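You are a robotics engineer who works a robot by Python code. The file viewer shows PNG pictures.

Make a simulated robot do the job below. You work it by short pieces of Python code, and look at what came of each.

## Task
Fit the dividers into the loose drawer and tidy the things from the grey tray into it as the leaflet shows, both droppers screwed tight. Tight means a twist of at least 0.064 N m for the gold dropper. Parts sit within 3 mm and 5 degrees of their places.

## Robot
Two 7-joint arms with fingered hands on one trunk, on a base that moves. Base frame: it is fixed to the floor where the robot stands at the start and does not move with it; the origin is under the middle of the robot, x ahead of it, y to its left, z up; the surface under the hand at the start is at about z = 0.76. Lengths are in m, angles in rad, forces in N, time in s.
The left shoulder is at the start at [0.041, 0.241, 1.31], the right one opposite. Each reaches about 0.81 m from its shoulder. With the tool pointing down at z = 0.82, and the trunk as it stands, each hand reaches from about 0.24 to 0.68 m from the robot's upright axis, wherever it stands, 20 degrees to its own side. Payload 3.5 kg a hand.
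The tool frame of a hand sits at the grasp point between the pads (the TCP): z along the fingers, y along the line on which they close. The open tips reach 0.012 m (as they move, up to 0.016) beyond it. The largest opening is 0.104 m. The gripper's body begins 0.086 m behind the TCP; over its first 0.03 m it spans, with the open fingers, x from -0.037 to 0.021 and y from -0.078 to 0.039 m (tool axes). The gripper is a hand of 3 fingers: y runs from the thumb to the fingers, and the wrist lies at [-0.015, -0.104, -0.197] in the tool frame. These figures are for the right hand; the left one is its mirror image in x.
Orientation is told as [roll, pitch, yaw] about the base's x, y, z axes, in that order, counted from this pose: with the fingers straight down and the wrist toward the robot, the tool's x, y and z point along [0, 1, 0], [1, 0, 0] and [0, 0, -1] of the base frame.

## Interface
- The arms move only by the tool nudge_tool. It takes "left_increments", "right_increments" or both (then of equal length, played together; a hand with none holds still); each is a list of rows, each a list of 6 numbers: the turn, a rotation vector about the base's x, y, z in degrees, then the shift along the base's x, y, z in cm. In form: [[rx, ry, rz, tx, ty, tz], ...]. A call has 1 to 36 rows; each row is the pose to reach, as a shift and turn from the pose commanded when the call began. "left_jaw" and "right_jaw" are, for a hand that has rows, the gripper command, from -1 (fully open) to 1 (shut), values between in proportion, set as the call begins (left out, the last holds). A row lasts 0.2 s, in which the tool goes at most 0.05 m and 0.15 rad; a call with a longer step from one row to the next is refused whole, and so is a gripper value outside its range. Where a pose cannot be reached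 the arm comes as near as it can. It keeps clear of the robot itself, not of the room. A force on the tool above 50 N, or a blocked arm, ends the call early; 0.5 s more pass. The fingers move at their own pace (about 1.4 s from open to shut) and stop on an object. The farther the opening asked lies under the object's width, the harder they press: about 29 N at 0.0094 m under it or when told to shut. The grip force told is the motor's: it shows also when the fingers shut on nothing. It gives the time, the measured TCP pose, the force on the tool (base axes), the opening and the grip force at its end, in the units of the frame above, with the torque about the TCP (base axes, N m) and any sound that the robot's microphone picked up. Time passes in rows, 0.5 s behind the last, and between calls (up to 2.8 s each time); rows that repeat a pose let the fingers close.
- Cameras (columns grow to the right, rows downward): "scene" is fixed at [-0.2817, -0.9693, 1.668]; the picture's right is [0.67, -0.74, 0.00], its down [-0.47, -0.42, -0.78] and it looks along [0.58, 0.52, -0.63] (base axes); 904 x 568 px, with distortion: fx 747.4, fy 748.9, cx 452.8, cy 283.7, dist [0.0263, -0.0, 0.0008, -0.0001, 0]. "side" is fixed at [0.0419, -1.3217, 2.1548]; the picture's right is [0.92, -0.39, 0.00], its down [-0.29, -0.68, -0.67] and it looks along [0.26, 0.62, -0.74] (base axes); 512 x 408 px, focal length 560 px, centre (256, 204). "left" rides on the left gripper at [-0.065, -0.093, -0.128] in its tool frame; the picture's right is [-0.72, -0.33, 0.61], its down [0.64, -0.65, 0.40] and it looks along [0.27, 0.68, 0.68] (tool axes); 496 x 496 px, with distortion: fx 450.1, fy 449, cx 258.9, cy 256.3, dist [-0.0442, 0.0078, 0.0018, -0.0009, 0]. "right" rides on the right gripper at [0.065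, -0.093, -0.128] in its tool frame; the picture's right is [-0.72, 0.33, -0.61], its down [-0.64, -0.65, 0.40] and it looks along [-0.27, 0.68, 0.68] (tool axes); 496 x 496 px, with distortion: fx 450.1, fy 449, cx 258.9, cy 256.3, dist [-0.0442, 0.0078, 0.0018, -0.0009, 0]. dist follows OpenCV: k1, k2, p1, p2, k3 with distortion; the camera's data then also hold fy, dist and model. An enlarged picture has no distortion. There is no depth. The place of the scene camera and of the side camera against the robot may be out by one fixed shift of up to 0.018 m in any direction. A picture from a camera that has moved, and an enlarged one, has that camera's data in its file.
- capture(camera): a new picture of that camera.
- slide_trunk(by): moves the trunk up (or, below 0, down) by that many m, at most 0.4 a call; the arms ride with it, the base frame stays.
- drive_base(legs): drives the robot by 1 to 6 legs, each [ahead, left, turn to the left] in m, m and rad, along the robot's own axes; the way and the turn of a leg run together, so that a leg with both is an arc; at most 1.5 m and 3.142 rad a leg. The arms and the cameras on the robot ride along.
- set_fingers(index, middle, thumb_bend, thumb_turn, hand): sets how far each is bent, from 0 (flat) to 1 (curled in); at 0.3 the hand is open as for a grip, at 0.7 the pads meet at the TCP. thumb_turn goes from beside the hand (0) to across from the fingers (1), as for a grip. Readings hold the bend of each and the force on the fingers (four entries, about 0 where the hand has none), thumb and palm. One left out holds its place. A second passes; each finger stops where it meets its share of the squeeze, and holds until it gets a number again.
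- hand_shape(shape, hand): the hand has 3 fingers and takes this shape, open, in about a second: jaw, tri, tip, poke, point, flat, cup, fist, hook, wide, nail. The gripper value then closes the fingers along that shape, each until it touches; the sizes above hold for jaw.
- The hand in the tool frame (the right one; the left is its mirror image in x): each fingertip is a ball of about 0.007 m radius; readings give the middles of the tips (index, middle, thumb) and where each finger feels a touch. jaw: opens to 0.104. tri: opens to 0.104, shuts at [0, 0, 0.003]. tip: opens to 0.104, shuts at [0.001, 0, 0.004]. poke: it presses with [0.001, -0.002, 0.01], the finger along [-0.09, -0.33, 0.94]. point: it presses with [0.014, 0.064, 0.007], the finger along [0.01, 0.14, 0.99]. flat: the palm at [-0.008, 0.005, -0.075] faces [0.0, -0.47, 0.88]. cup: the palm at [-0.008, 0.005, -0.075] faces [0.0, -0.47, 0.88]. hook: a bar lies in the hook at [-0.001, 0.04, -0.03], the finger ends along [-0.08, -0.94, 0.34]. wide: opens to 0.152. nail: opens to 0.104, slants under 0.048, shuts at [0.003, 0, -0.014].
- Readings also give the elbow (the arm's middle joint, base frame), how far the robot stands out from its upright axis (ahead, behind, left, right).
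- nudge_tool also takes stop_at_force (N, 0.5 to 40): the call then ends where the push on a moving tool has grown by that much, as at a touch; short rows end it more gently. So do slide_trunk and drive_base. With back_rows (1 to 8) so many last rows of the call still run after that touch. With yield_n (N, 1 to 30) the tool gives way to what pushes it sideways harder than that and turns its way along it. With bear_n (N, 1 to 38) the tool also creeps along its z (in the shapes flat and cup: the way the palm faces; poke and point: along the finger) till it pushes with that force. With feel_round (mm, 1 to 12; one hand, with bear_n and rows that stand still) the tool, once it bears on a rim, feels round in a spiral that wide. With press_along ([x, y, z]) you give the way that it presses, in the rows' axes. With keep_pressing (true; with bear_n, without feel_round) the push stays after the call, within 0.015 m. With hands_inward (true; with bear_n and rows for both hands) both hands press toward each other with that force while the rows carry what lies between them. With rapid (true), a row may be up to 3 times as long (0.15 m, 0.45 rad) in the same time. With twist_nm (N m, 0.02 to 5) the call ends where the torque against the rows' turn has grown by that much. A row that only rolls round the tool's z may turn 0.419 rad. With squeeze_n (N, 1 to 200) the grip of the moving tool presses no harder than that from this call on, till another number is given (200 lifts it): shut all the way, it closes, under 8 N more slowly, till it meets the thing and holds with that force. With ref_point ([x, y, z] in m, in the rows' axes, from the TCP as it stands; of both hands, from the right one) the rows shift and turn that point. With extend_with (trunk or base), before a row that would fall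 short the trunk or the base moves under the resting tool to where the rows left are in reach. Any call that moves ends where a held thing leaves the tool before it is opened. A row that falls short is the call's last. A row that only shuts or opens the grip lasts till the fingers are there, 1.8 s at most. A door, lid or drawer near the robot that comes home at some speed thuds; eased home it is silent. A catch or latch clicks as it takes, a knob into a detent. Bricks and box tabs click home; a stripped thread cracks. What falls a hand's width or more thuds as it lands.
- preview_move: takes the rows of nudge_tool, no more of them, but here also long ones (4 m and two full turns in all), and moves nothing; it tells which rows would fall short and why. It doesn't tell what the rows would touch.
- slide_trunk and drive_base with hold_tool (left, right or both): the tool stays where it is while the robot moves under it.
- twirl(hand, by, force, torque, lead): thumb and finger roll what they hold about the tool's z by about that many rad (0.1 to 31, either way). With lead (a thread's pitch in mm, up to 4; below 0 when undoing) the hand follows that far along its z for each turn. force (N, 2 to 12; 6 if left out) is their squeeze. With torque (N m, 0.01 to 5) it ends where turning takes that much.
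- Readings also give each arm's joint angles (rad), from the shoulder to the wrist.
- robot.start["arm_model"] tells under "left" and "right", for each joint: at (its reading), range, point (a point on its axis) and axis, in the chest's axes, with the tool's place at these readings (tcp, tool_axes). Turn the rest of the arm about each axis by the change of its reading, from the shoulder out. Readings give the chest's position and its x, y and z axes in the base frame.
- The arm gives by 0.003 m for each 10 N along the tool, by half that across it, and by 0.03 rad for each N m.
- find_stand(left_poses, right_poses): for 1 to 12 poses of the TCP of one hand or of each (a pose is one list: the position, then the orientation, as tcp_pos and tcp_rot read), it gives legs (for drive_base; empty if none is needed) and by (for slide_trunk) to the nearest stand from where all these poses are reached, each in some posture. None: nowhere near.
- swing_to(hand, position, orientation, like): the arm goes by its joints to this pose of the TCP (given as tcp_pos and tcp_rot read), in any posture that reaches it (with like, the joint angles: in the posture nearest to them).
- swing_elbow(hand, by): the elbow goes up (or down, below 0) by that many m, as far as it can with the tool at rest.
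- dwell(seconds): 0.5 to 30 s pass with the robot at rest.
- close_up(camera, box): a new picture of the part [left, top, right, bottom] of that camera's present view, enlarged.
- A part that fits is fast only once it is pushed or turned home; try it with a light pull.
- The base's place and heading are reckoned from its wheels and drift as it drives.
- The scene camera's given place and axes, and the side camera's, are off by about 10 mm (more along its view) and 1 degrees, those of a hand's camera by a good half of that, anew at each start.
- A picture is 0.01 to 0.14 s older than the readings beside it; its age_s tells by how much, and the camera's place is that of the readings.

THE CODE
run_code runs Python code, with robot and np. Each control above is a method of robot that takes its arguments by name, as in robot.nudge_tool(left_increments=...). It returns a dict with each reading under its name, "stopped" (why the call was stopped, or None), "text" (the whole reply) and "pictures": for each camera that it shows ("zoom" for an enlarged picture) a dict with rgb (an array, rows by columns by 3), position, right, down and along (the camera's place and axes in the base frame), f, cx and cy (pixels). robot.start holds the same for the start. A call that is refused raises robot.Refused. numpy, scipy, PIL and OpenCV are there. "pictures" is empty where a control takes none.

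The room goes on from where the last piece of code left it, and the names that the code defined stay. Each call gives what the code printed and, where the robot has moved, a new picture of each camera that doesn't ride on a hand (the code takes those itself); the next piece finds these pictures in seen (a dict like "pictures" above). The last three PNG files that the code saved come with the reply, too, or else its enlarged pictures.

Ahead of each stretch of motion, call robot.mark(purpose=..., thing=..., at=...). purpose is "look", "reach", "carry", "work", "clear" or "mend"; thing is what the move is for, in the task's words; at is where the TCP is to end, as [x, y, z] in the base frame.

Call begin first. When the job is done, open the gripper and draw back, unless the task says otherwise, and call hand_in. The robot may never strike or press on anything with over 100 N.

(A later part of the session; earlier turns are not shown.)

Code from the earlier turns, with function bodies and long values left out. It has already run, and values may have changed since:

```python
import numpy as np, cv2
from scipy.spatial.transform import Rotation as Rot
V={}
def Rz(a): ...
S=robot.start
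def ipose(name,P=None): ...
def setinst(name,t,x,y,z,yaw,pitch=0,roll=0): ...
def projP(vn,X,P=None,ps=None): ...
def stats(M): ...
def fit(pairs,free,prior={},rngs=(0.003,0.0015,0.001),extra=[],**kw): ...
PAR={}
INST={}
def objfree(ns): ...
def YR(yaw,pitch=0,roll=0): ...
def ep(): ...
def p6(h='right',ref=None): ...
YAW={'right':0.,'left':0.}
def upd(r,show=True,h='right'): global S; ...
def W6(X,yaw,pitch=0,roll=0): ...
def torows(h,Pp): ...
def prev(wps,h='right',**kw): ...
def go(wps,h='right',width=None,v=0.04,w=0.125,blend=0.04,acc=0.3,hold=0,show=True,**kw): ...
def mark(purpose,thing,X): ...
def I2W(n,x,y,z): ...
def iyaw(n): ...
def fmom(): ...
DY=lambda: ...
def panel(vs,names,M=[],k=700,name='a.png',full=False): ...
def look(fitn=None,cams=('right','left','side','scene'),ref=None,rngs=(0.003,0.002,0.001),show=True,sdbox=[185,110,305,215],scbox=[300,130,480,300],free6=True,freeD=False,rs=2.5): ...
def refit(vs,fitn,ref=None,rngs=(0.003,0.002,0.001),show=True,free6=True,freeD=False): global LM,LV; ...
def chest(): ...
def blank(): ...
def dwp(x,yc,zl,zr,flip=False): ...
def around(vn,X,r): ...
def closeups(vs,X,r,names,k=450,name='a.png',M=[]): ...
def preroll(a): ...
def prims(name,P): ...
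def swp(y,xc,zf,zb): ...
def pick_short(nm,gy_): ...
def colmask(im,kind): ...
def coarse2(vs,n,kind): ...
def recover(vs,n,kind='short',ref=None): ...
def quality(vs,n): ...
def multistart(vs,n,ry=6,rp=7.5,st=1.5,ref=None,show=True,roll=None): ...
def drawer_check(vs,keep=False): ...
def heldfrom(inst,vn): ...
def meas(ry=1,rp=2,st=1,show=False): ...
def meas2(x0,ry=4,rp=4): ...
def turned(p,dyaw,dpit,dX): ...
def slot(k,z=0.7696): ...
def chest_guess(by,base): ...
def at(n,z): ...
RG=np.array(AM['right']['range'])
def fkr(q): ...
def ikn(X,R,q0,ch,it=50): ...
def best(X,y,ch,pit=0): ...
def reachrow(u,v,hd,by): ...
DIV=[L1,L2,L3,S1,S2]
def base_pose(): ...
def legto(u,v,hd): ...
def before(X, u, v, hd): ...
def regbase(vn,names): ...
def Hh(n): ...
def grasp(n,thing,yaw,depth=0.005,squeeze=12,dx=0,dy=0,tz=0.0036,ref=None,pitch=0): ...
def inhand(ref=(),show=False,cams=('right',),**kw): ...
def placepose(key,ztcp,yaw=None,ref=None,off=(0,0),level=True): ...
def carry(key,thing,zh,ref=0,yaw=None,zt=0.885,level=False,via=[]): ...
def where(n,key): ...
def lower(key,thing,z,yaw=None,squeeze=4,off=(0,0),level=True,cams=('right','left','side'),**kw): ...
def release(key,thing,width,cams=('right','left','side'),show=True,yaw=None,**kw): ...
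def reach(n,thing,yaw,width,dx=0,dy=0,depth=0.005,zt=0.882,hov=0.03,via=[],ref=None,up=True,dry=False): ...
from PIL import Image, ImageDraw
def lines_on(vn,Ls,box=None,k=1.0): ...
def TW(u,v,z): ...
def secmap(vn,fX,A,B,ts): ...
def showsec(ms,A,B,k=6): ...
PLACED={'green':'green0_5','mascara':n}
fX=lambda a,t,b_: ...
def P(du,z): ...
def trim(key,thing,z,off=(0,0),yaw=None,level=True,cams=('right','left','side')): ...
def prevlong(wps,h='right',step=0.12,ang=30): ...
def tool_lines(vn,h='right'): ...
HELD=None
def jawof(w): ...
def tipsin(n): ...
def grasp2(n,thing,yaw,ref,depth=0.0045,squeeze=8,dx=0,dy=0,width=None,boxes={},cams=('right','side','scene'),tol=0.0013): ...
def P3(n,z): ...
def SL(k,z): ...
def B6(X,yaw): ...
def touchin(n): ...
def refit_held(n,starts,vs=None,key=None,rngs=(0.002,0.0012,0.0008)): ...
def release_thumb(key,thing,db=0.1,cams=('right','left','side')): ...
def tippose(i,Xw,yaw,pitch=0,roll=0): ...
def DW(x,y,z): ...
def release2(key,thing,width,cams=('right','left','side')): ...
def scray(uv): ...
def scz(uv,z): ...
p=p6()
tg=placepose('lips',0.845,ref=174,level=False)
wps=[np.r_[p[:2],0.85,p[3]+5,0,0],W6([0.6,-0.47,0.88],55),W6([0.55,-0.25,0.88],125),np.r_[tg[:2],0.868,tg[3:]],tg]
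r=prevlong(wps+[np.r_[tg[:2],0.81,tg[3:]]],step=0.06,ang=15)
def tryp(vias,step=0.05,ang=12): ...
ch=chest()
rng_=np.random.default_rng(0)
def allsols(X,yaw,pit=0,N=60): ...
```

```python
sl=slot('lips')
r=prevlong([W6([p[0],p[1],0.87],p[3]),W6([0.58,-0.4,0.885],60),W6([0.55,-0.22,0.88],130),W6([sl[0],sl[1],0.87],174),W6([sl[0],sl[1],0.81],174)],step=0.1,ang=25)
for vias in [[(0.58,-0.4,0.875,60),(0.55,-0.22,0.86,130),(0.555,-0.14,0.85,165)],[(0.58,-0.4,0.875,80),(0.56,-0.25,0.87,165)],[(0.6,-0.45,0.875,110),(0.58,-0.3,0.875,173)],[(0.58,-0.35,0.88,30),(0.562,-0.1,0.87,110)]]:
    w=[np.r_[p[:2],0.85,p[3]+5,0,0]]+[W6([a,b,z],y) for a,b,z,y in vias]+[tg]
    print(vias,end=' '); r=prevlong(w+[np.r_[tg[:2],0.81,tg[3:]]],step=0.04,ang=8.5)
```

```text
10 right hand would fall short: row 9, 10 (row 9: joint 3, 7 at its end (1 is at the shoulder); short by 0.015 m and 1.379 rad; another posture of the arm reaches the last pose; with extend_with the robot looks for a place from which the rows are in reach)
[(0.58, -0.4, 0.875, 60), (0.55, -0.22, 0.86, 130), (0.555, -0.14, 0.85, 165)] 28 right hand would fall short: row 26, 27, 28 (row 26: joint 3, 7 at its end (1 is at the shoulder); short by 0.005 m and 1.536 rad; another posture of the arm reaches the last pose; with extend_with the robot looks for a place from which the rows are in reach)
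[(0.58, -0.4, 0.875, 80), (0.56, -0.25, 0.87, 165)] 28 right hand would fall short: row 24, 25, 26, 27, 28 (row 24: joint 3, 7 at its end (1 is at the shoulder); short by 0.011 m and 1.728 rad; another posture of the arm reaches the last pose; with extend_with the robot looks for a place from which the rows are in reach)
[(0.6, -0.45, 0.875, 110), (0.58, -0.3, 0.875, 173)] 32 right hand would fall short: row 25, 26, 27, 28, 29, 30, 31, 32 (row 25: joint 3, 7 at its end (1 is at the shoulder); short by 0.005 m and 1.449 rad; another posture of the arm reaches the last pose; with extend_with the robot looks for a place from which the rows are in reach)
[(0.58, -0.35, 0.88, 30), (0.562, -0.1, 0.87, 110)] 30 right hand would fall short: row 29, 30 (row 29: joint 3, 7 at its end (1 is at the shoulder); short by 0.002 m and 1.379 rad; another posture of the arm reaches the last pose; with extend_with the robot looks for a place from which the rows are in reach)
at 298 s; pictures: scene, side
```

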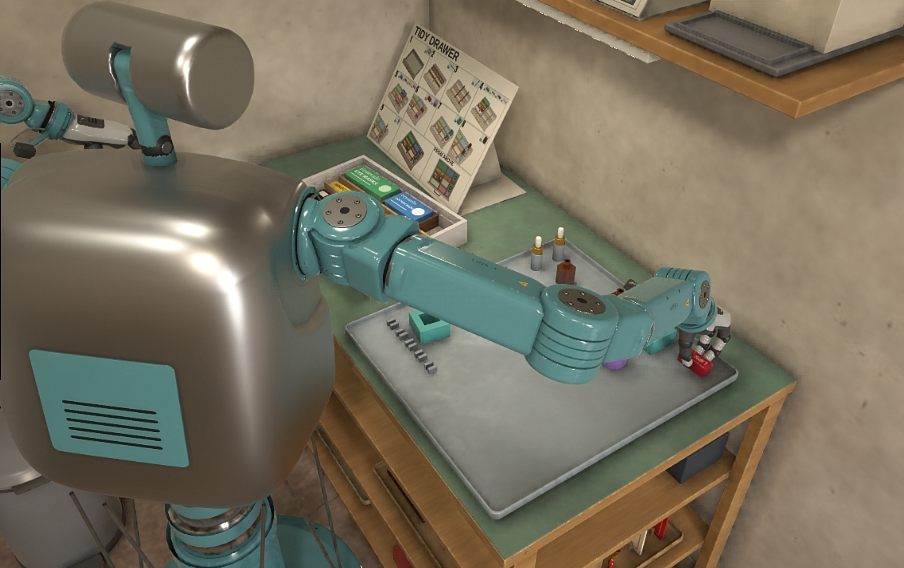

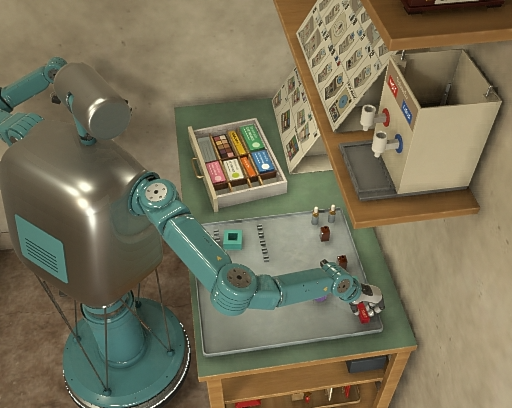

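```python
def unwrap_rows(rows):
    rows=np.array(rows,float); pv=np.zeros(3)
    for r_ in rows:
        a=np.linalg.norm(r_[:3])
        if a>90:
            alt=r_[:3]*(a-360)/a
            if np.linalg.norm(alt-pv)<np.linalg.norm(r_[:3]-pv): r_[:3]=alt
        pv=r_[:3].copy()
    return rows.tolist()
if '_torows0' not in globals(): _torows0=torows
def torows(*a,**k): return unwrap_rows(_torows0(*a,**k))
def prevlong(wps,h='right',step=0.12,ang=30):
    p0=p6(h); pts=[]; a=p0
    for b_ in wps:
        b_=np.array(b_,float); k=int(np.ceil(max(np.linalg.norm(b_[:3]-a[:3])/step,np.abs(b_[3:]-a[3:]).max()/ang,1e-6)))
        pts+=[a+(b_-a)*(i+1)/k for i in range(k)]; a=b_
    Rm=lambda p: Rot.from_euler('xyz',np.radians([p[5],p[4],p[3]]))
    Q=Rz(-ep()[2])
    rows=unwrap_rows([list(np.r_[np.degrees(Q@(Rm(p)*Rm(p0).inv()).as_rotvec()),Q@(p[:3]-p0[:3])*100].astype(float)) for p in pts])
    r=robot.preview_move(**{h+'_increments':rows}); print(len(rows),r['text'].split('\n')[0][:600]); return r
wps=[np.r_[p[:2],0.85,p[3]+5,0,0],W6([0.6,-0.47,0.88],55),W6([0.55,-0.25,0.88],125),np.r_[tg[:2],0.868,tg[3:]],tg]
r=prevlong(wps+[np.r_[tg[:2],0.81,tg[3:]]],step=0.06,ang=15)
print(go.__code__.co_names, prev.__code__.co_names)
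r2=prev(wps,v=[0.025,0.04,0.04,0.04,0.015],w=0.14,blend=0.03)
```

```text
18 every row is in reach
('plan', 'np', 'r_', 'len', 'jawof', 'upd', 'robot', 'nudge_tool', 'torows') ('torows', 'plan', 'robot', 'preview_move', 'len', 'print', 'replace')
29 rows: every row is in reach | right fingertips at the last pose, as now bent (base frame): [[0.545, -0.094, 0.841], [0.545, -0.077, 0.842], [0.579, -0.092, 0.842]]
at 298 s; pictures: scene, side
```

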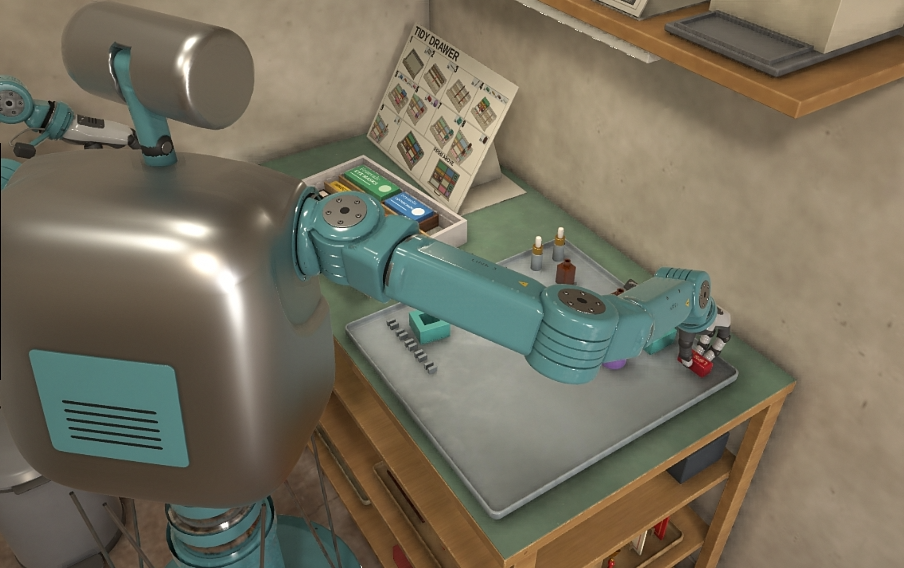

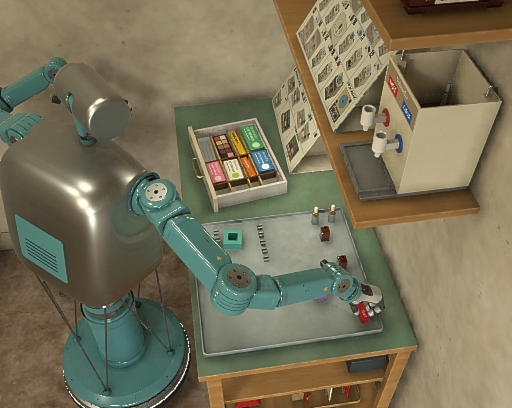

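```python
mark('carry','lipstick',tg); go(wps,v=[0.025,0.04,0.04,0.04,0.015],w=0.14,blend=0.03); fmom()
look(ref=['D']+DIV,cams=('right','left','side'),show=False); where(HELD['n'],'lips'); print(-HELD['R'].T@HELD['t'],p6()); panel(LV[:2],[HELD['n']],[],full=True,k=760)
```

```text
t=303.8 right [ 0.5603 -0.0933  0.8453] [-186.87   -0.06    0.29] w=16.7 gf 6.3 F [-1.0, 0.4, -0.4] M [0.02, -0.05, -0.03] elb [0.4982, -0.2991, 1.1123] stop: None
  | right_touch: [[0.0054, 0.0099, 0.0036], [-0.0114, 0.011, 0.0034], [0.0, -0.0117, 0.0028]] | right joints allow a turn about the tool's z of: [1.571, -1.222]
fingers [4.6, 1.0, 0.0, 0.0, 5.6, 0.0] touch [[0.0054, 0.0099, 0.0036], [-0.0114, 0.011, 0.0034], [0.0, -0.0117, 0.0028]] tips [[0.0059, 0.0149, 0.0037], [-0.0092, 0.0172, 0.0045], [0.0007, -0.0174, 0.0026]] moment -0.01344
r124/D:126,0.21 r124/L1_3:33,0.06 r124/L2_4:20,0.11 r124/L3b_5:13,0.13 r124/S1_11:2,0.11 r124/S2_19:15,0.09 r124/lips0_1:16,0.20 l124/D:276,0.31 l124/L1_3:67,0.21 l124/L2_4:73,0.13 l124/L3b_5:87,0.16 l124/S1_11:55,0.28 l124/S2_19:47,0.09 l124/lips0_1:23,0.23 sd124/D:147,0.26 sd124/L1_3:16,0.19 sd124/L2_4:16,0.14 sd124/L3b_5:19,0.68
r124 dv [ 2.73 -2.3  -4.27 -3.45  0.34 -2.43]
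lips0_1 off slot mm [-2.4 -1.1 55.7] yaw -0.9 pitch -0.7 roll -1.5
[ 0.0021 -0.0042  0.0175] [   0.5568   -0.093     0.8429 -187.1109    0.0546    0.1151]
at 304 s; pictures: scene, side, a.png
```

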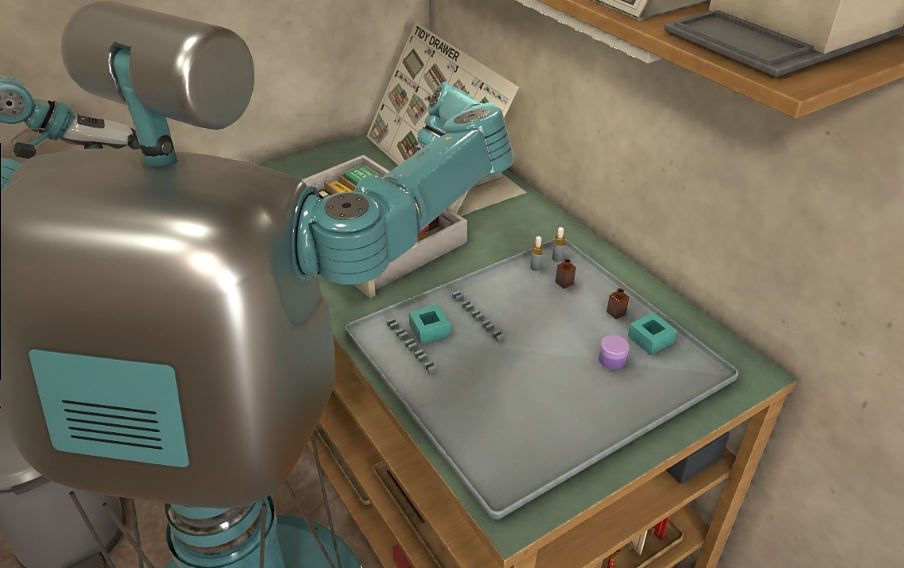

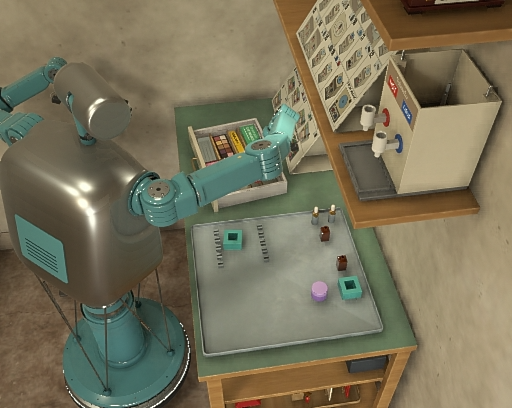

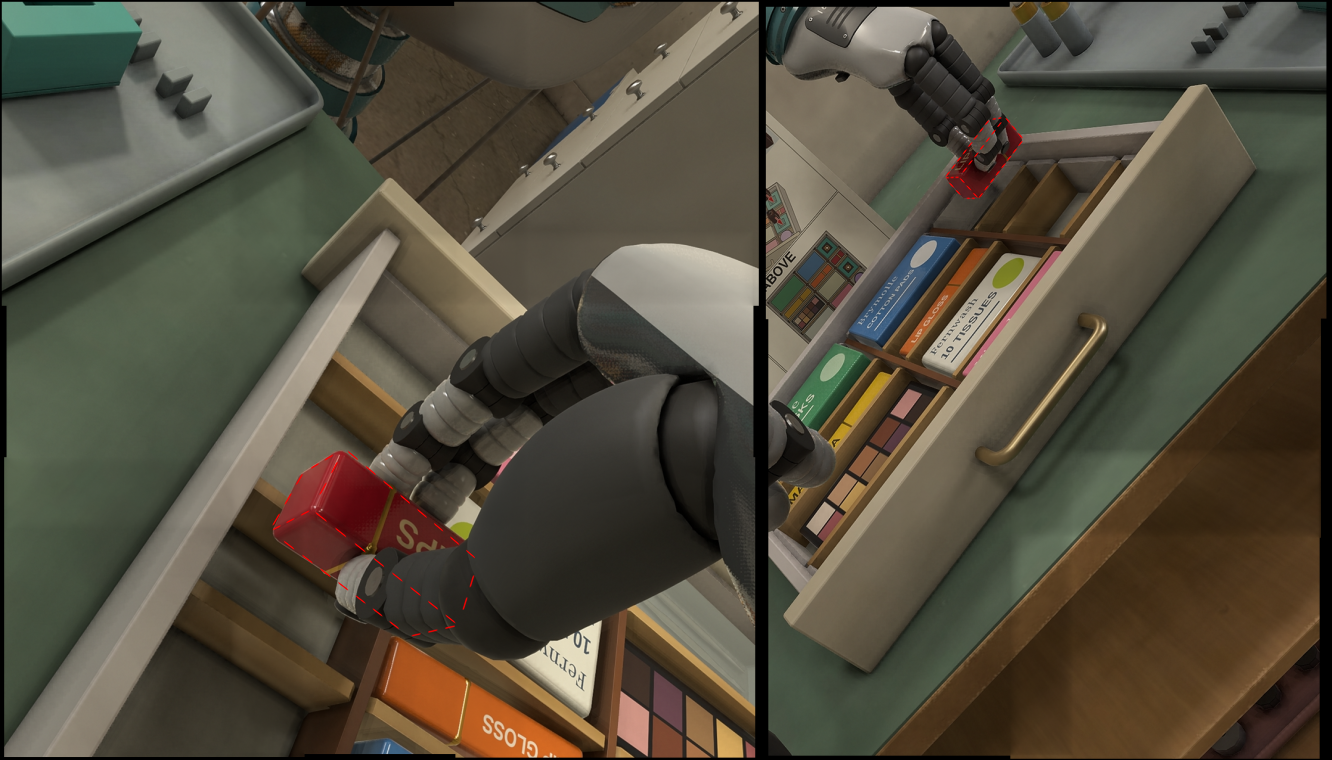

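```python
YAW['right']=173.0; print(p6())
tg=p6(); tg[:3]+=Rz(np.radians(DY()))@[0.0022,0.0010,-0.0343]; tg[4]=0; tg[5]=0; mid=tg.copy(); mid[2]+=0.016; mark('carry','lipstick',tg)
go([mid,tg],v=0.006,w=0.02,blend=0.003,stop_at_force=3,squeeze_n=3.5); fmom()
look(ref=['D']+DIV,cams=('right','left','side'),show=False); d=where(HELD['n'],'lips'); print(-HELD['R'].T@HELD['t'],p6()); panel(LV[:2],[HELD['n']],[],full=True,k=760)
```

```text
[  0.5568  -0.093    0.8429 172.8891   0.0546   0.1151]
t=305.6 right [ 0.5625 -0.0939  0.8108] [173.13  -0.57   0.  ] w=18.2 gf 3.5 F [-1.0, 0.0, -0.8] M [0.02, -0.02, -0.01] elb [0.4958, -0.2884, 1.0905] stop: None
  | right_touch: [[0.0057, 0.0102, 0.0038], [-0.0116, 0.0112, 0.0037], [0.0002, -0.0132, 0.0032]] | right joints allow a turn about the tool's z of: [1.571, -1.222]
fingers [2.9, 0.8, 0.0, 0.0, 3.6, 0.0] touch [[0.0057, 0.0102, 0.0038], [-0.0116, 0.0112, 0.0037], [0.0002, -0.0132, 0.0032]] tips [[0.0059, 0.0149, 0.0037], [-0.0108, 0.0169, 0.0041], [0.0005, -0.0183, 0.0034]] moment -0.006529999999999999
r125/D:103,0.16 r125/L1_3:32,0.07 r125/L2_4:10,0.09 r125/L3b_5:10,0.09 r125/S1_11:3,0.18 r125/S2_19:10,0.12 r125/lips0_2:16,0.25 l125/D:268,0.30 l125/L1_3:53,0.18 l125/L2_4:70,0.15 l125/L3b_5:87,0.16 l125/S1_11:55,0.28 l125/S2_19:47,0.11 l125/lips0_2:20,0.11 sd125/D:150,0.26 sd125/L1_3:18,0.16 sd125/L2_4:18,0.13 sd125/L3b_5:19,0.68
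r125 dv [ 2.46 -1.97 -3.81 -2.8   0.74 -1.25]
lips0_2 off slot mm [ 1.7 -0.8 22.8] yaw -1.7 pitch -0.9 roll -2.4
[ 0.0025 -0.0057  0.0169] [  0.5597  -0.0932   0.8096 172.9169  -0.4781  -0.1533]
at 306 s; pictures: scene, side, a.png
```

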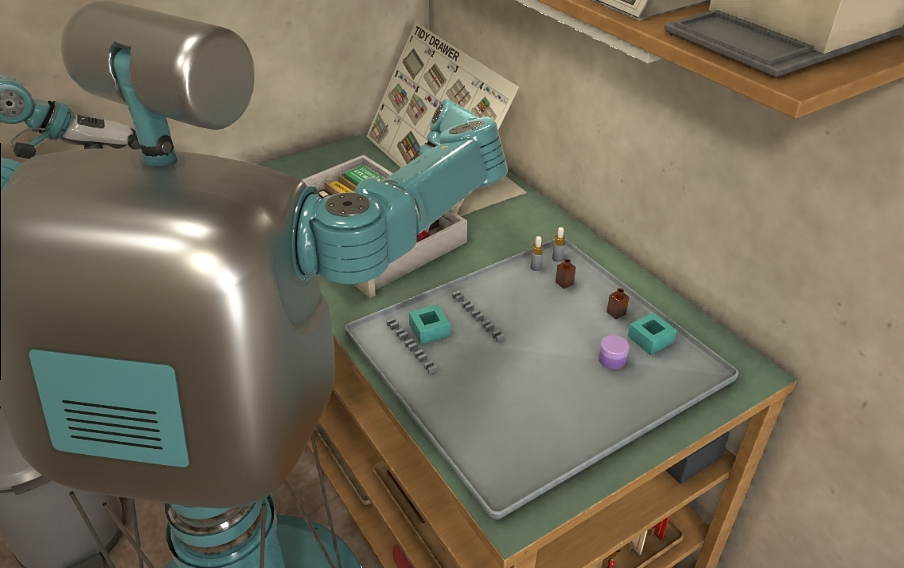

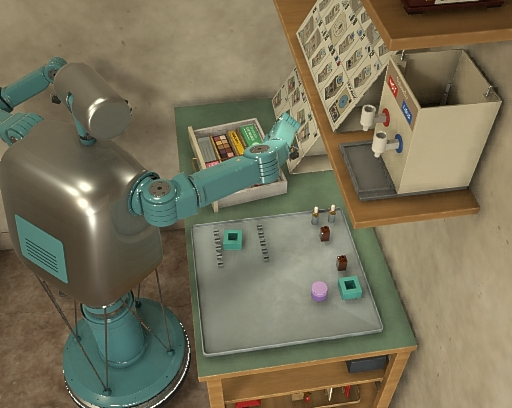

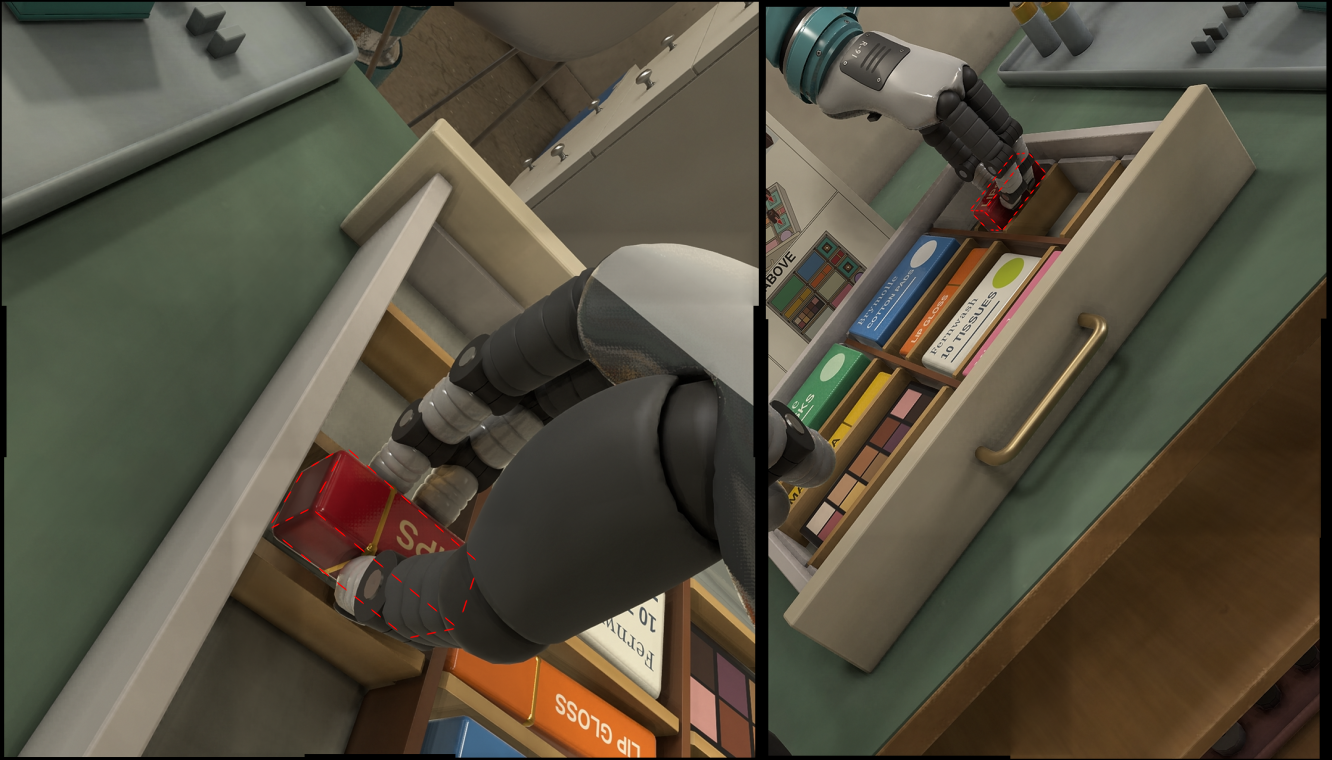

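```python
n=HELD['n']; PAR['lips.W']=0.0224; PAR['lips.H']=0.0224
M=refit_held(n,[(0,0,0),(-2,0,-2),(-3.5,0,-3)],key='lips'); print(-HELD['R'].T@HELD['t'])
closeups(LV[:2],I2W(n,0,0,0.01),0.04,[n,'D']+DIV,k=720,M=M)
```

```text
r125/lips0_2:16,0.16 l125/lips0_2:18,0.09  lips0_2 off slot mm [ 1.7 -0.9 22.7] yaw -2.0 pitch -1.1 roll -2.6
r125/lips0_2:15,0.18 l125/lips0_2:19,0.19  lips0_2 off slot mm [ 1.1 -0.7 20.4] yaw -1.9 pitch -2.3 roll -1.3
r125/lips0_2:15,0.18 l125/lips0_2:19,0.20  lips0_2 off slot mm [ 1.1 -0.7 20.4] yaw -1.9 pitch -2.2 roll -1.3
best lips0_2 off slot mm [ 1.7 -0.9 22.7] yaw -2.0 pitch -1.1 roll -2.6
[ 0.0025 -0.0058  0.0169]
at 306 s; pictures: a.png
```

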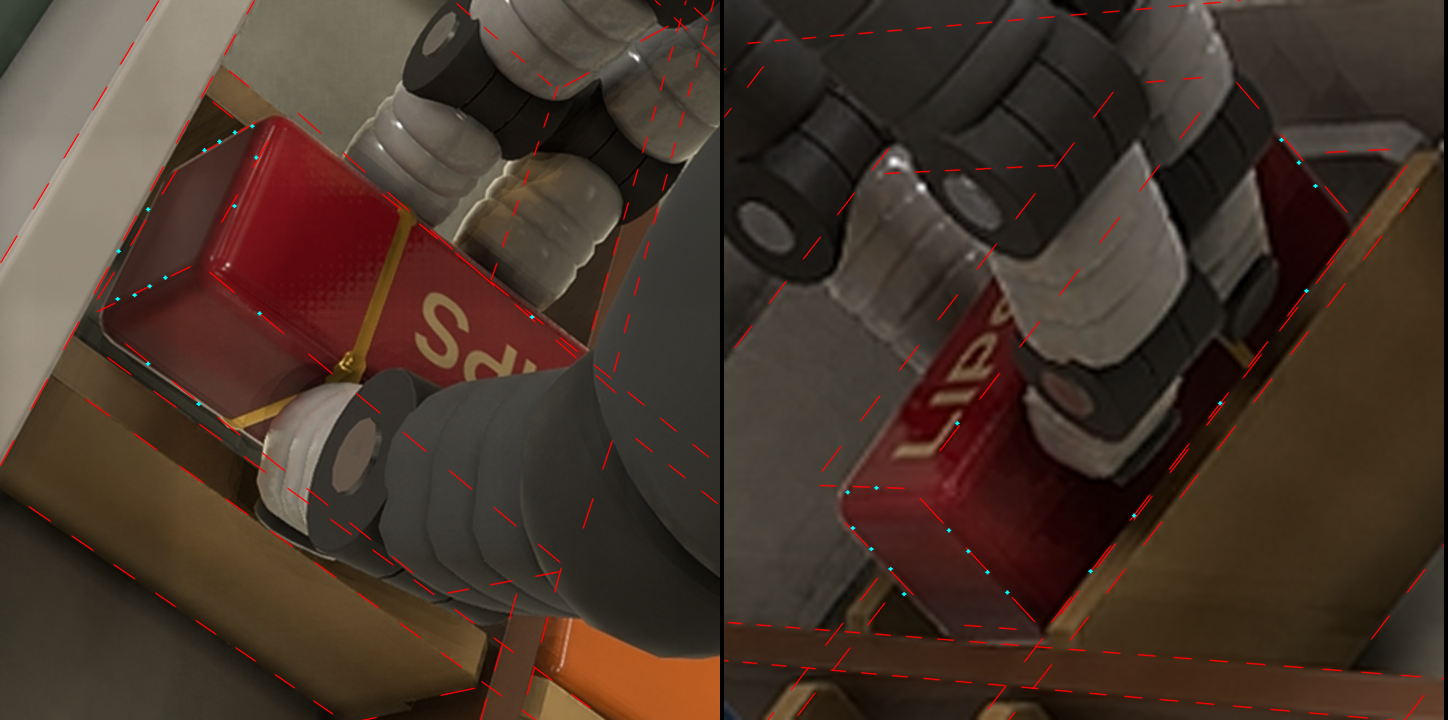

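```python
n=release('lips','lipstick',0.0275,show=False); PLACED['lips']=n
X0=ipose(n)[1].copy(); y0=iyaw(n)
for dx,dyw in [(0,0),(-0.0015,3),(0.0015,-3),(-0.0015,-3),(0.0015,3)]:
    setinst(n,INST[n],*(X0+[dx,0,0]),np.radians(y0+dyw))
    M,sd=fit([(v,n) for v in LV],objfree([n]),{},rngs=(0.002,0.0015,0.001),step=0.004); print(stats(M),end=' '); where(n,'lips')
closeups(LV[:2],I2W(n,0,0,0.01),0.04,[n],k=720,M=M)
```

```text
t=306.9 right [ 0.5625 -0.094   0.811 ] [173.13  -0.57   0.  ] w=25.2 gf 0.0 F [1.1, -0.3, 0.1] M [-0.03, -0.04, 0.03] elb [0.4951, -0.2887, 1.0867] stop: None
  | left_mean force: [0.06, 0.23, -0.11] | right_mean force: [0.21, -0.08, -0.17] | right joints allow a turn about the tool's z of: [1.571, -1.222]
fingers [0.1, 0.0, 0.0, 0.1, 0.0, 0.0] touch None tips [[0.0061, 0.0217, 0.0033], [-0.0112, 0.0205, 0.0044], [-0.0006, -0.0228, 0.0025]] moment None
r126/D:103,0.16 r126/L1_3:26,0.11 r126/L2_4:18,0.06 r126/L3b_5:9,0.06 r126/S1_11:2,0.20 r126/S2_19:11,0.10 r126/lips0_2:9,0.09 l126/D:266,0.30 l126/L1_3:58,0.19 l126/L2_4:65,0.14 l126/L3b_5:87,0.16 l126/S1_11:55,0.28 l126/S2_19:47,0.10 l126/lips0_2:4,0.17 sd126/D:150,0.26 sd126/L1_3:18,0.19 sd126/L2_4:19,0.13 sd126/L3b_5:19,0.68
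r126 dv [ 2.73 -1.69 -3.81 -2.75  0.68 -1.2 ]
lips0_2 off slot mm [ 0.6 -1.4  0. ] yaw 0.1 pitch 0.0 roll 0.0
r126/lips0_2:20,0.09 l126/lips0_2:10,0.24 lips0_2 off slot mm [ 0.6 -1.3  0. ] yaw 0.4 pitch 0.0 roll 0.0
r126/lips0_2:20,0.09 l126/lips0_2:10,0.23 lips0_2 off slot mm [ 0.6 -1.3  0. ] yaw 0.4 pitch 0.0 roll 0.0
r126/lips0_2:20,0.09 l126/lips0_2:10,0.23 lips0_2 off slot mm [ 0.6 -1.3  0. ] yaw 0.4 pitch 0.0 roll 0.0
r126/lips0_2:20,0.10 l126/lips0_2:10,0.24 lips0_2 off slot mm [ 0.6 -1.3  0. ] yaw 0.2 pitch 0.0 roll 0.0
r126/lips0_2:20,0.10 l126/lips0_2:10,0.23 lips0_2 off slot mm [ 0.6 -1.3  0. ] yaw 0.5 pitch 0.0 roll 0.0
at 307 s; pictures: scene, side, a.png
```

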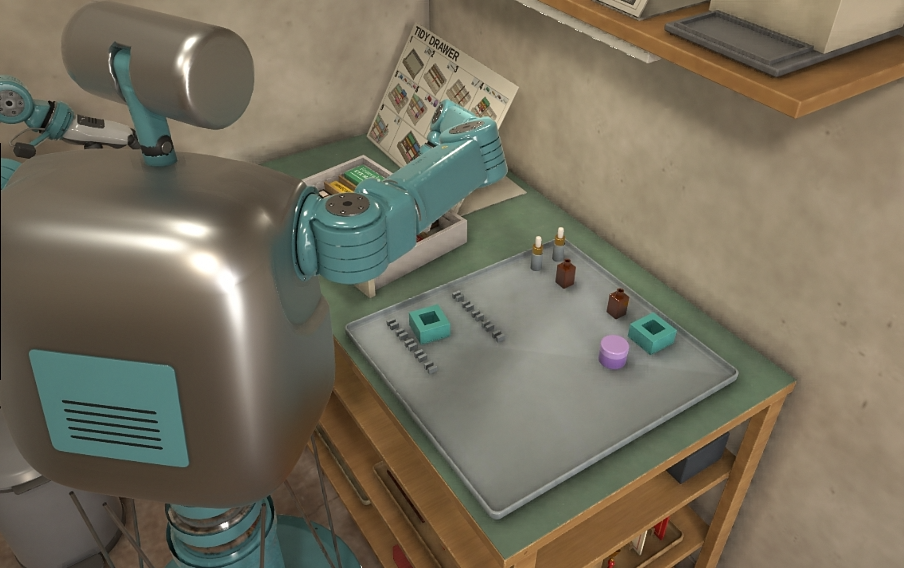

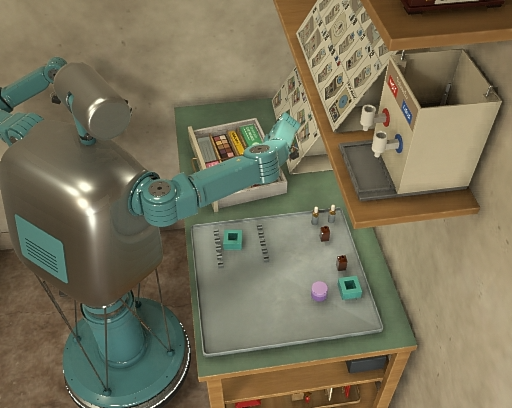

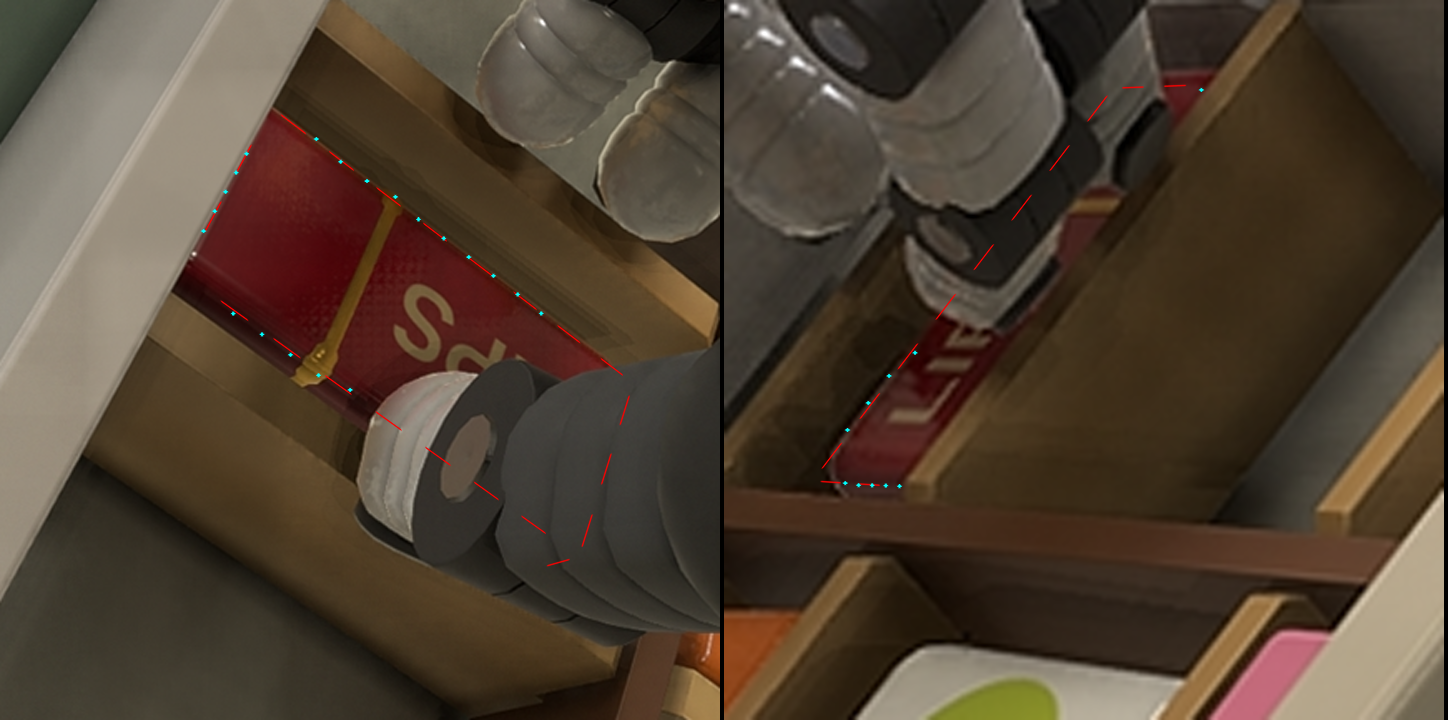

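```python
def topview(vn,n,z,Lh=0.04,Wh=0.022,k=10000,frame=None):
    xs=np.arange(-Lh,Lh,1/k); ys=np.arange(Wh,-Wh,-1/k); Ro,to=frame or ipose(n)
    P=np.stack(np.meshgrid(xs,ys),-1).reshape(-1,2); X=(np.c_[P,np.full(len(P),z)]@Ro.T)+to
    uv=projP(vn,X).astype(np.float32).reshape(len(ys),len(xs),2); im=cv2.remap(V[vn]['rgb'],uv[...,0],uv[...,1],cv2.INTER_CUBIC)
    im=Image.fromarray(np.clip(im.astype(float)*1.5,0,255).astype(np.uint8)); d=ImageDraw.Draw(im)
    for x in np.arange(-Lh+0.005,Lh,0.005): d.line([(x+Lh)*k,0,(x+Lh)*k,14 if abs(x)>1e-6 else 40],fill=(0,255,255)); d.text(((x+Lh)*k+2,14),'%d'%round(x*1000),fill=(0,255,255))
    return im
def stack(ims,cols=2,name='a.png'):
    w=max(i.width for i in ims)+6; h=max(i.height for i in ims)+6; W=Image.new('RGB',(w*cols,h*((len(ims)+cols-1)//cols)))
    for j,i in enumerate(ims): W.paste(i,(w*(j%cols),h*(j//cols)))
    W.save(name)
Rs=Rz(np.radians(DY()-90)); fr=(Rs,slot('lips'))
sv={k:PAR[k] for k in objfree(['lips0'])}
stack([topview('r123','lips0',0.0224,k=9000),topview('sd115','lips0',0.0224,k=9000),topview('r126',None,0.0224,k=9000,frame=fr),topview('l126',None,0.0224,k=9000,frame=fr)])
```

```text
at 307 s; pictures: a.png
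```

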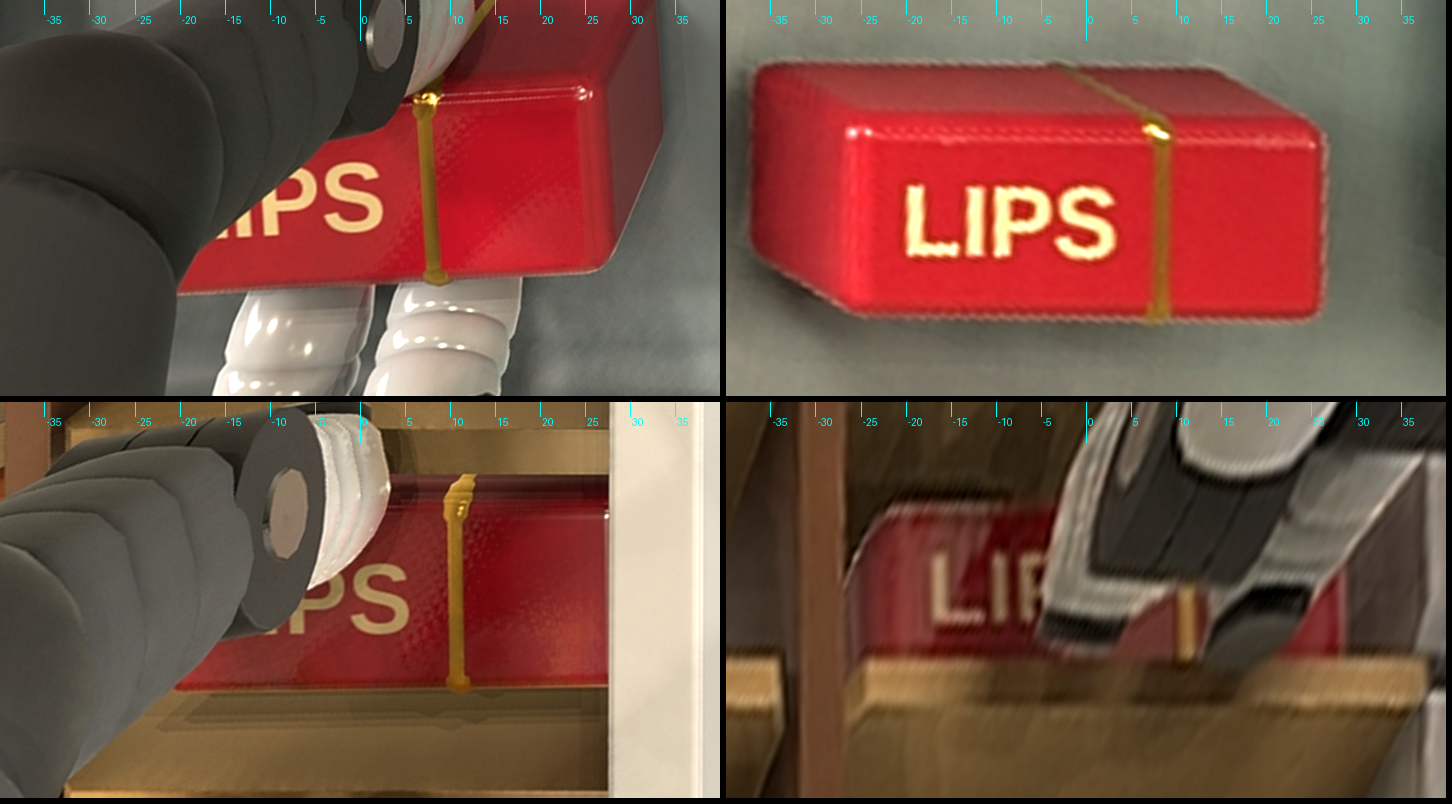

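```python
n=PLACED['lips']; setinst(n,INST[n],*(slot('lips')+Rz(np.radians(DY()))@[0.0006,-0.0029,0]),np.radians(DY()-90+0.4))
Dm=Rz(np.radians(DY())); tg=p6(); tg[:3]+=Dm@[0.001,0,-0.0055]; tg[4]=0
mark('mend','lipstick',tg[:3])
go([tg],v=0.002,width=0.0,squeeze_n=2,stop_at_force=1.5,hold=2); fmom()
look([n],ref=['D']+DIV,cams=('right','left'),show=False,free6=False,rngs=(0.001,)); 
stack([topview(LV[0],None,0.0224,k=9000,frame=fr),topview(LV[1],None,0.0224,k=9000,frame=fr)])
```

```text
t=308.4 right [ 0.5631 -0.0943  0.8049] [173.19   0.29   0.  ] w=0.0 gf 1.8 F [-1.0, 0.8, 0.5] M [-0.01, 0.02, -0.04] elb [0.4974, -0.2912, 1.0879] stop: None
  | left_mean force: [0.01, -0.08, 0.2] | right_mean force: [-0.28, 0.27, -0.07] | right joints allow a turn about the tool's z of: [1.571, -1.222]
fingers [0.0, 0.0, 0.0, 0.0, 0.0, 0.0] touch None tips [[0.0053, 0.0055, 0.0049], [-0.0109, 0.0064, 0.0038], [-0.0001, -0.0062, 0.0027]] moment None
r127/D:105,0.16 r127/L1_3:37,0.08 r127/L2_4:7,0.14 r127/L3b_5:11,0.09 r127/S1_11:2,0.23 r127/S2_19:10,0.11 r127/lips0_2:7,0.20 l127/D:270,0.30 l127/L1_3:56,0.25 l127/L2_4:69,0.14 l127/L3b_5:87,0.17 l127/S1_11:55,0.28 l127/S2_19:47,0.10 l127/lips0_2:5,0.35
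r127 dv [ 1.76 -1.93 -5.24 -2.2   1.63 -1.66]
at 308 s; pictures: scene, side, a.png
```

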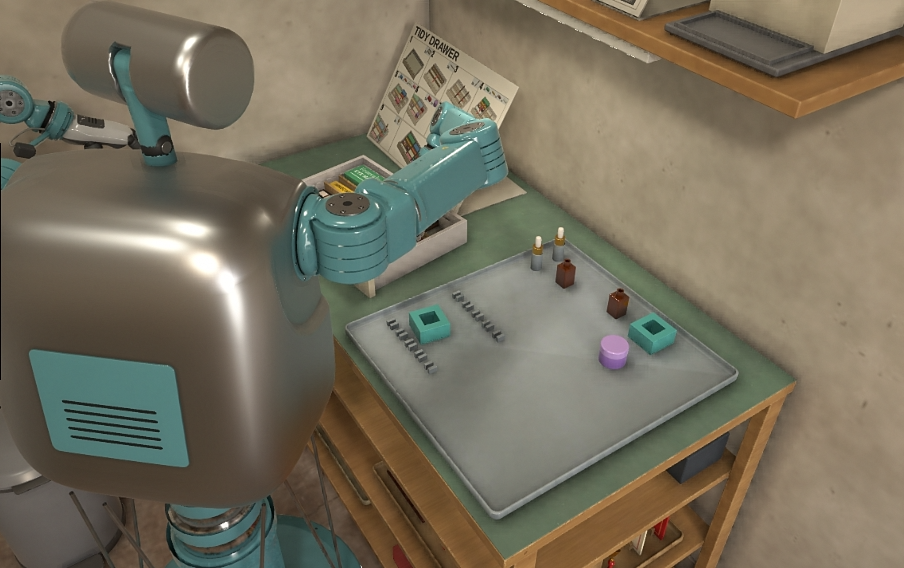

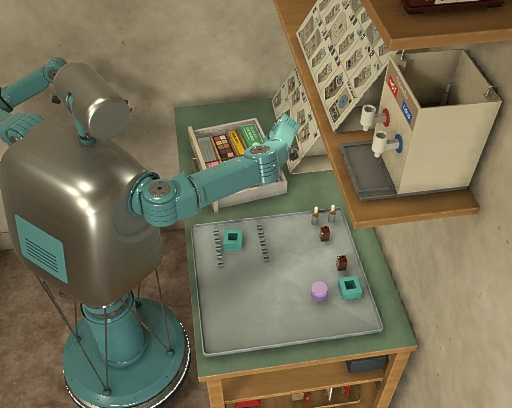

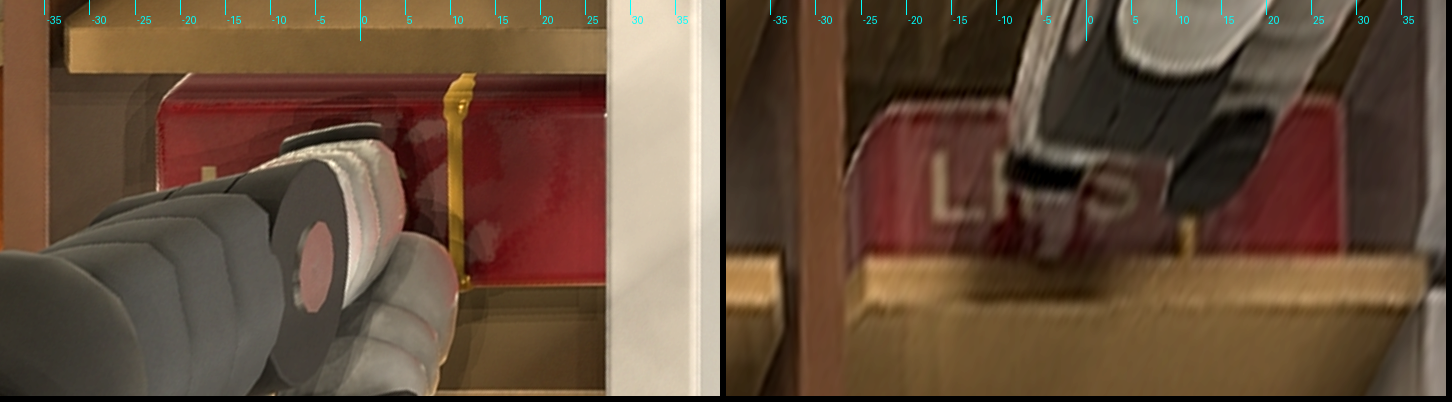

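```python
def drag(dx,dy,n0=4,n1=4,bear=1.5,rz=0):
    d=Rz(-ep()[2])@Rz(np.radians(DY()))@[dx,dy,0]*100
    rows=[[0.]*6]*n0+[[0,0,rz*(i+1)/n1,d[0]*(i+1)/n1,d[1]*(i+1)/n1,0] for i in range(n1)]
    r=robot.nudge_tool(right_increments=[[float(a) for a in r_] for r_ in rows],bear_n=bear); upd(r); fmom()
drag(0,0.0029)
look([],ref=['D']+DIV,cams=('right','left'),show=False,free6=False,rngs=(0.001,)); 
stack([topview(LV[0],None,0.0224,k=9000,frame=fr),topview(LV[1],None,0.0224,k=9000,frame=fr)])
```

```text
t=310.5 right [ 0.5634 -0.0907  0.8029] [173.19   0.29   0.  ] w=0.0 gf 2.4 F [0.7, 1.0, 2.3] M [0.0, -0.01, 0.01] elb [0.4953, -0.2848, 1.0848] stop: None
  | right joints allow a turn about the tool's z of: [1.571, -1.047]
fingers [0.0, 0.1, 0.1, 0.1, 0.0, 0.0] touch None tips [[0.0058, 0.004, 0.0044], [-0.0109, 0.0064, 0.0038], [-0.0002, -0.0055, 0.0022]] moment None
r128/D:106,0.16 r128/L1_3:38,0.08 r128/L2_4:8,0.14 r128/L3b_5:11,0.10 r128/S1_11:2,0.17 r128/S2_19:11,0.14 l128/D:269,0.30 l128/L1_3:57,0.25 l128/L2_4:66,0.14 l128/L3b_5:87,0.16 l128/S1_11:55,0.27 l128/S2_19:47,0.09
r128 dv [ 3.13 -3.35 -4.24 -2.25 -0.36 -1.83]
at 310 s; pictures: scene, side, a.png
```

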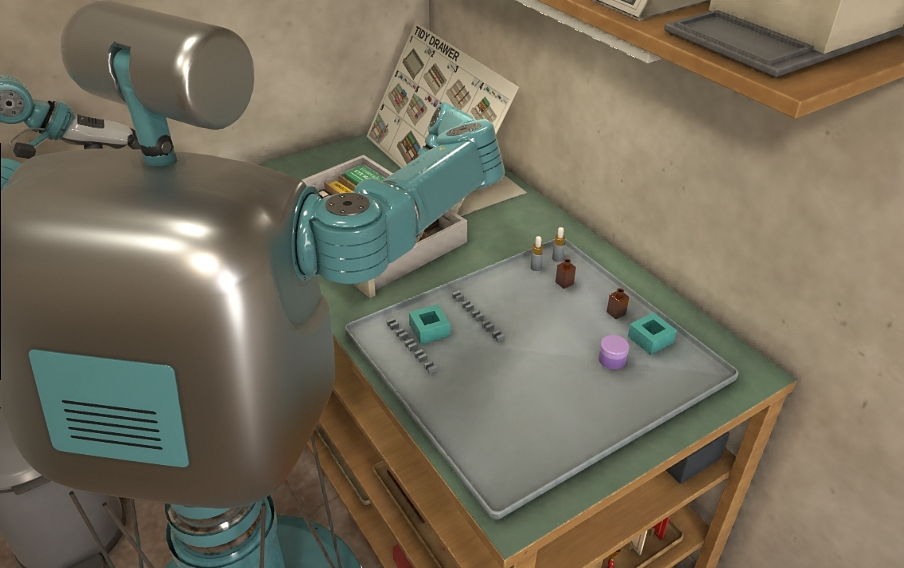

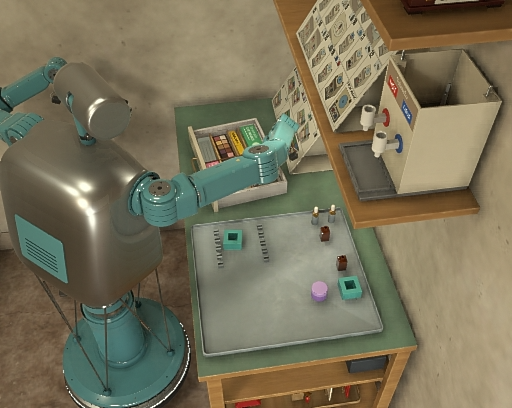

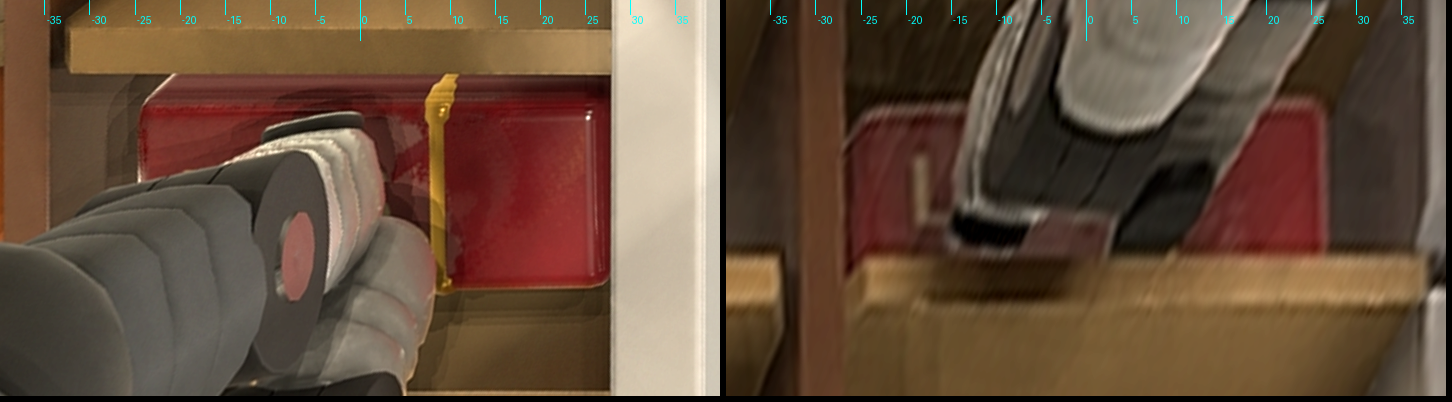

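```python
n=PLACED['lips']; setinst(n,INST[n],*(slot('lips')+Rz(np.radians(DY()))@[0.0006,-0.0008,0]),np.radians(DY()-90+1.0))
n='jar0'; g=I2W(n,0,0,0); p=p6(); yaw=84
wps=[np.r_[p[:2],0.835,p[3:]],np.r_[p[:2]+[0,-0.03],0.872,p[3]-8,0,0],W6([0.56,-0.33,0.88],125),W6([g[0],g[1]+0.01,0.865],yaw),W6([g[0],g[1],0.838],yaw)]
sj=slot('jar')
r=prevlong(wps+[W6([g[0],g[1],0.802],yaw),W6([g[0],g[1],0.87],yaw),W6([0.52,-0.3,0.885],yaw),W6([sj[0],sj[1],0.885],yaw),W6([sj[0],sj[1],0.825],yaw)],step=0.07,ang=20)
if 'every row' in r['text']:
    mark('reach','jar',[g[0],g[1],0.838]); go(wps,v=[0.015,0.03,0.04,0.04,0.02],w=0.14,blend=0.02)
    BX=dict(sdbox=[270,220,395,340],scbox=[540,240,750,420])
    o=ipose(n)[1].copy(); look([n],ref=['tealB0','botB0','botA0','tealA1'],cams=('right','side','scene'),free6=False,show=True,**BX); print((ipose(n)[1]-o)*1000)
```

```text
21 every row is in reach
t=314.7 right [ 0.5675 -0.5557  0.8401] [84.5  -0.29  0.11] w=0.0 gf 1.7 F [1.1, -0.9, -0.1] M [0.03, 0.0, -0.02] elb [0.296, -0.6254, 1.0755] stop: None
  | right joints allow a turn about the tool's z of: [4.014, -1.745]
r129/tealB0:25,0.09 r129/tealA1:12,0.08 r129/jar0:27,0.27 sd129/tealB0:29,0.27 sd129/botA0:55,0.25 sc129/tealB0:25,0.47
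r129 dv [ 1.39  2.14 -0.68 -1.44  1.63 -0.53]
[-0.0462  0.1515  0.    ]
at 315 s; pictures: scene, side, a.png
```

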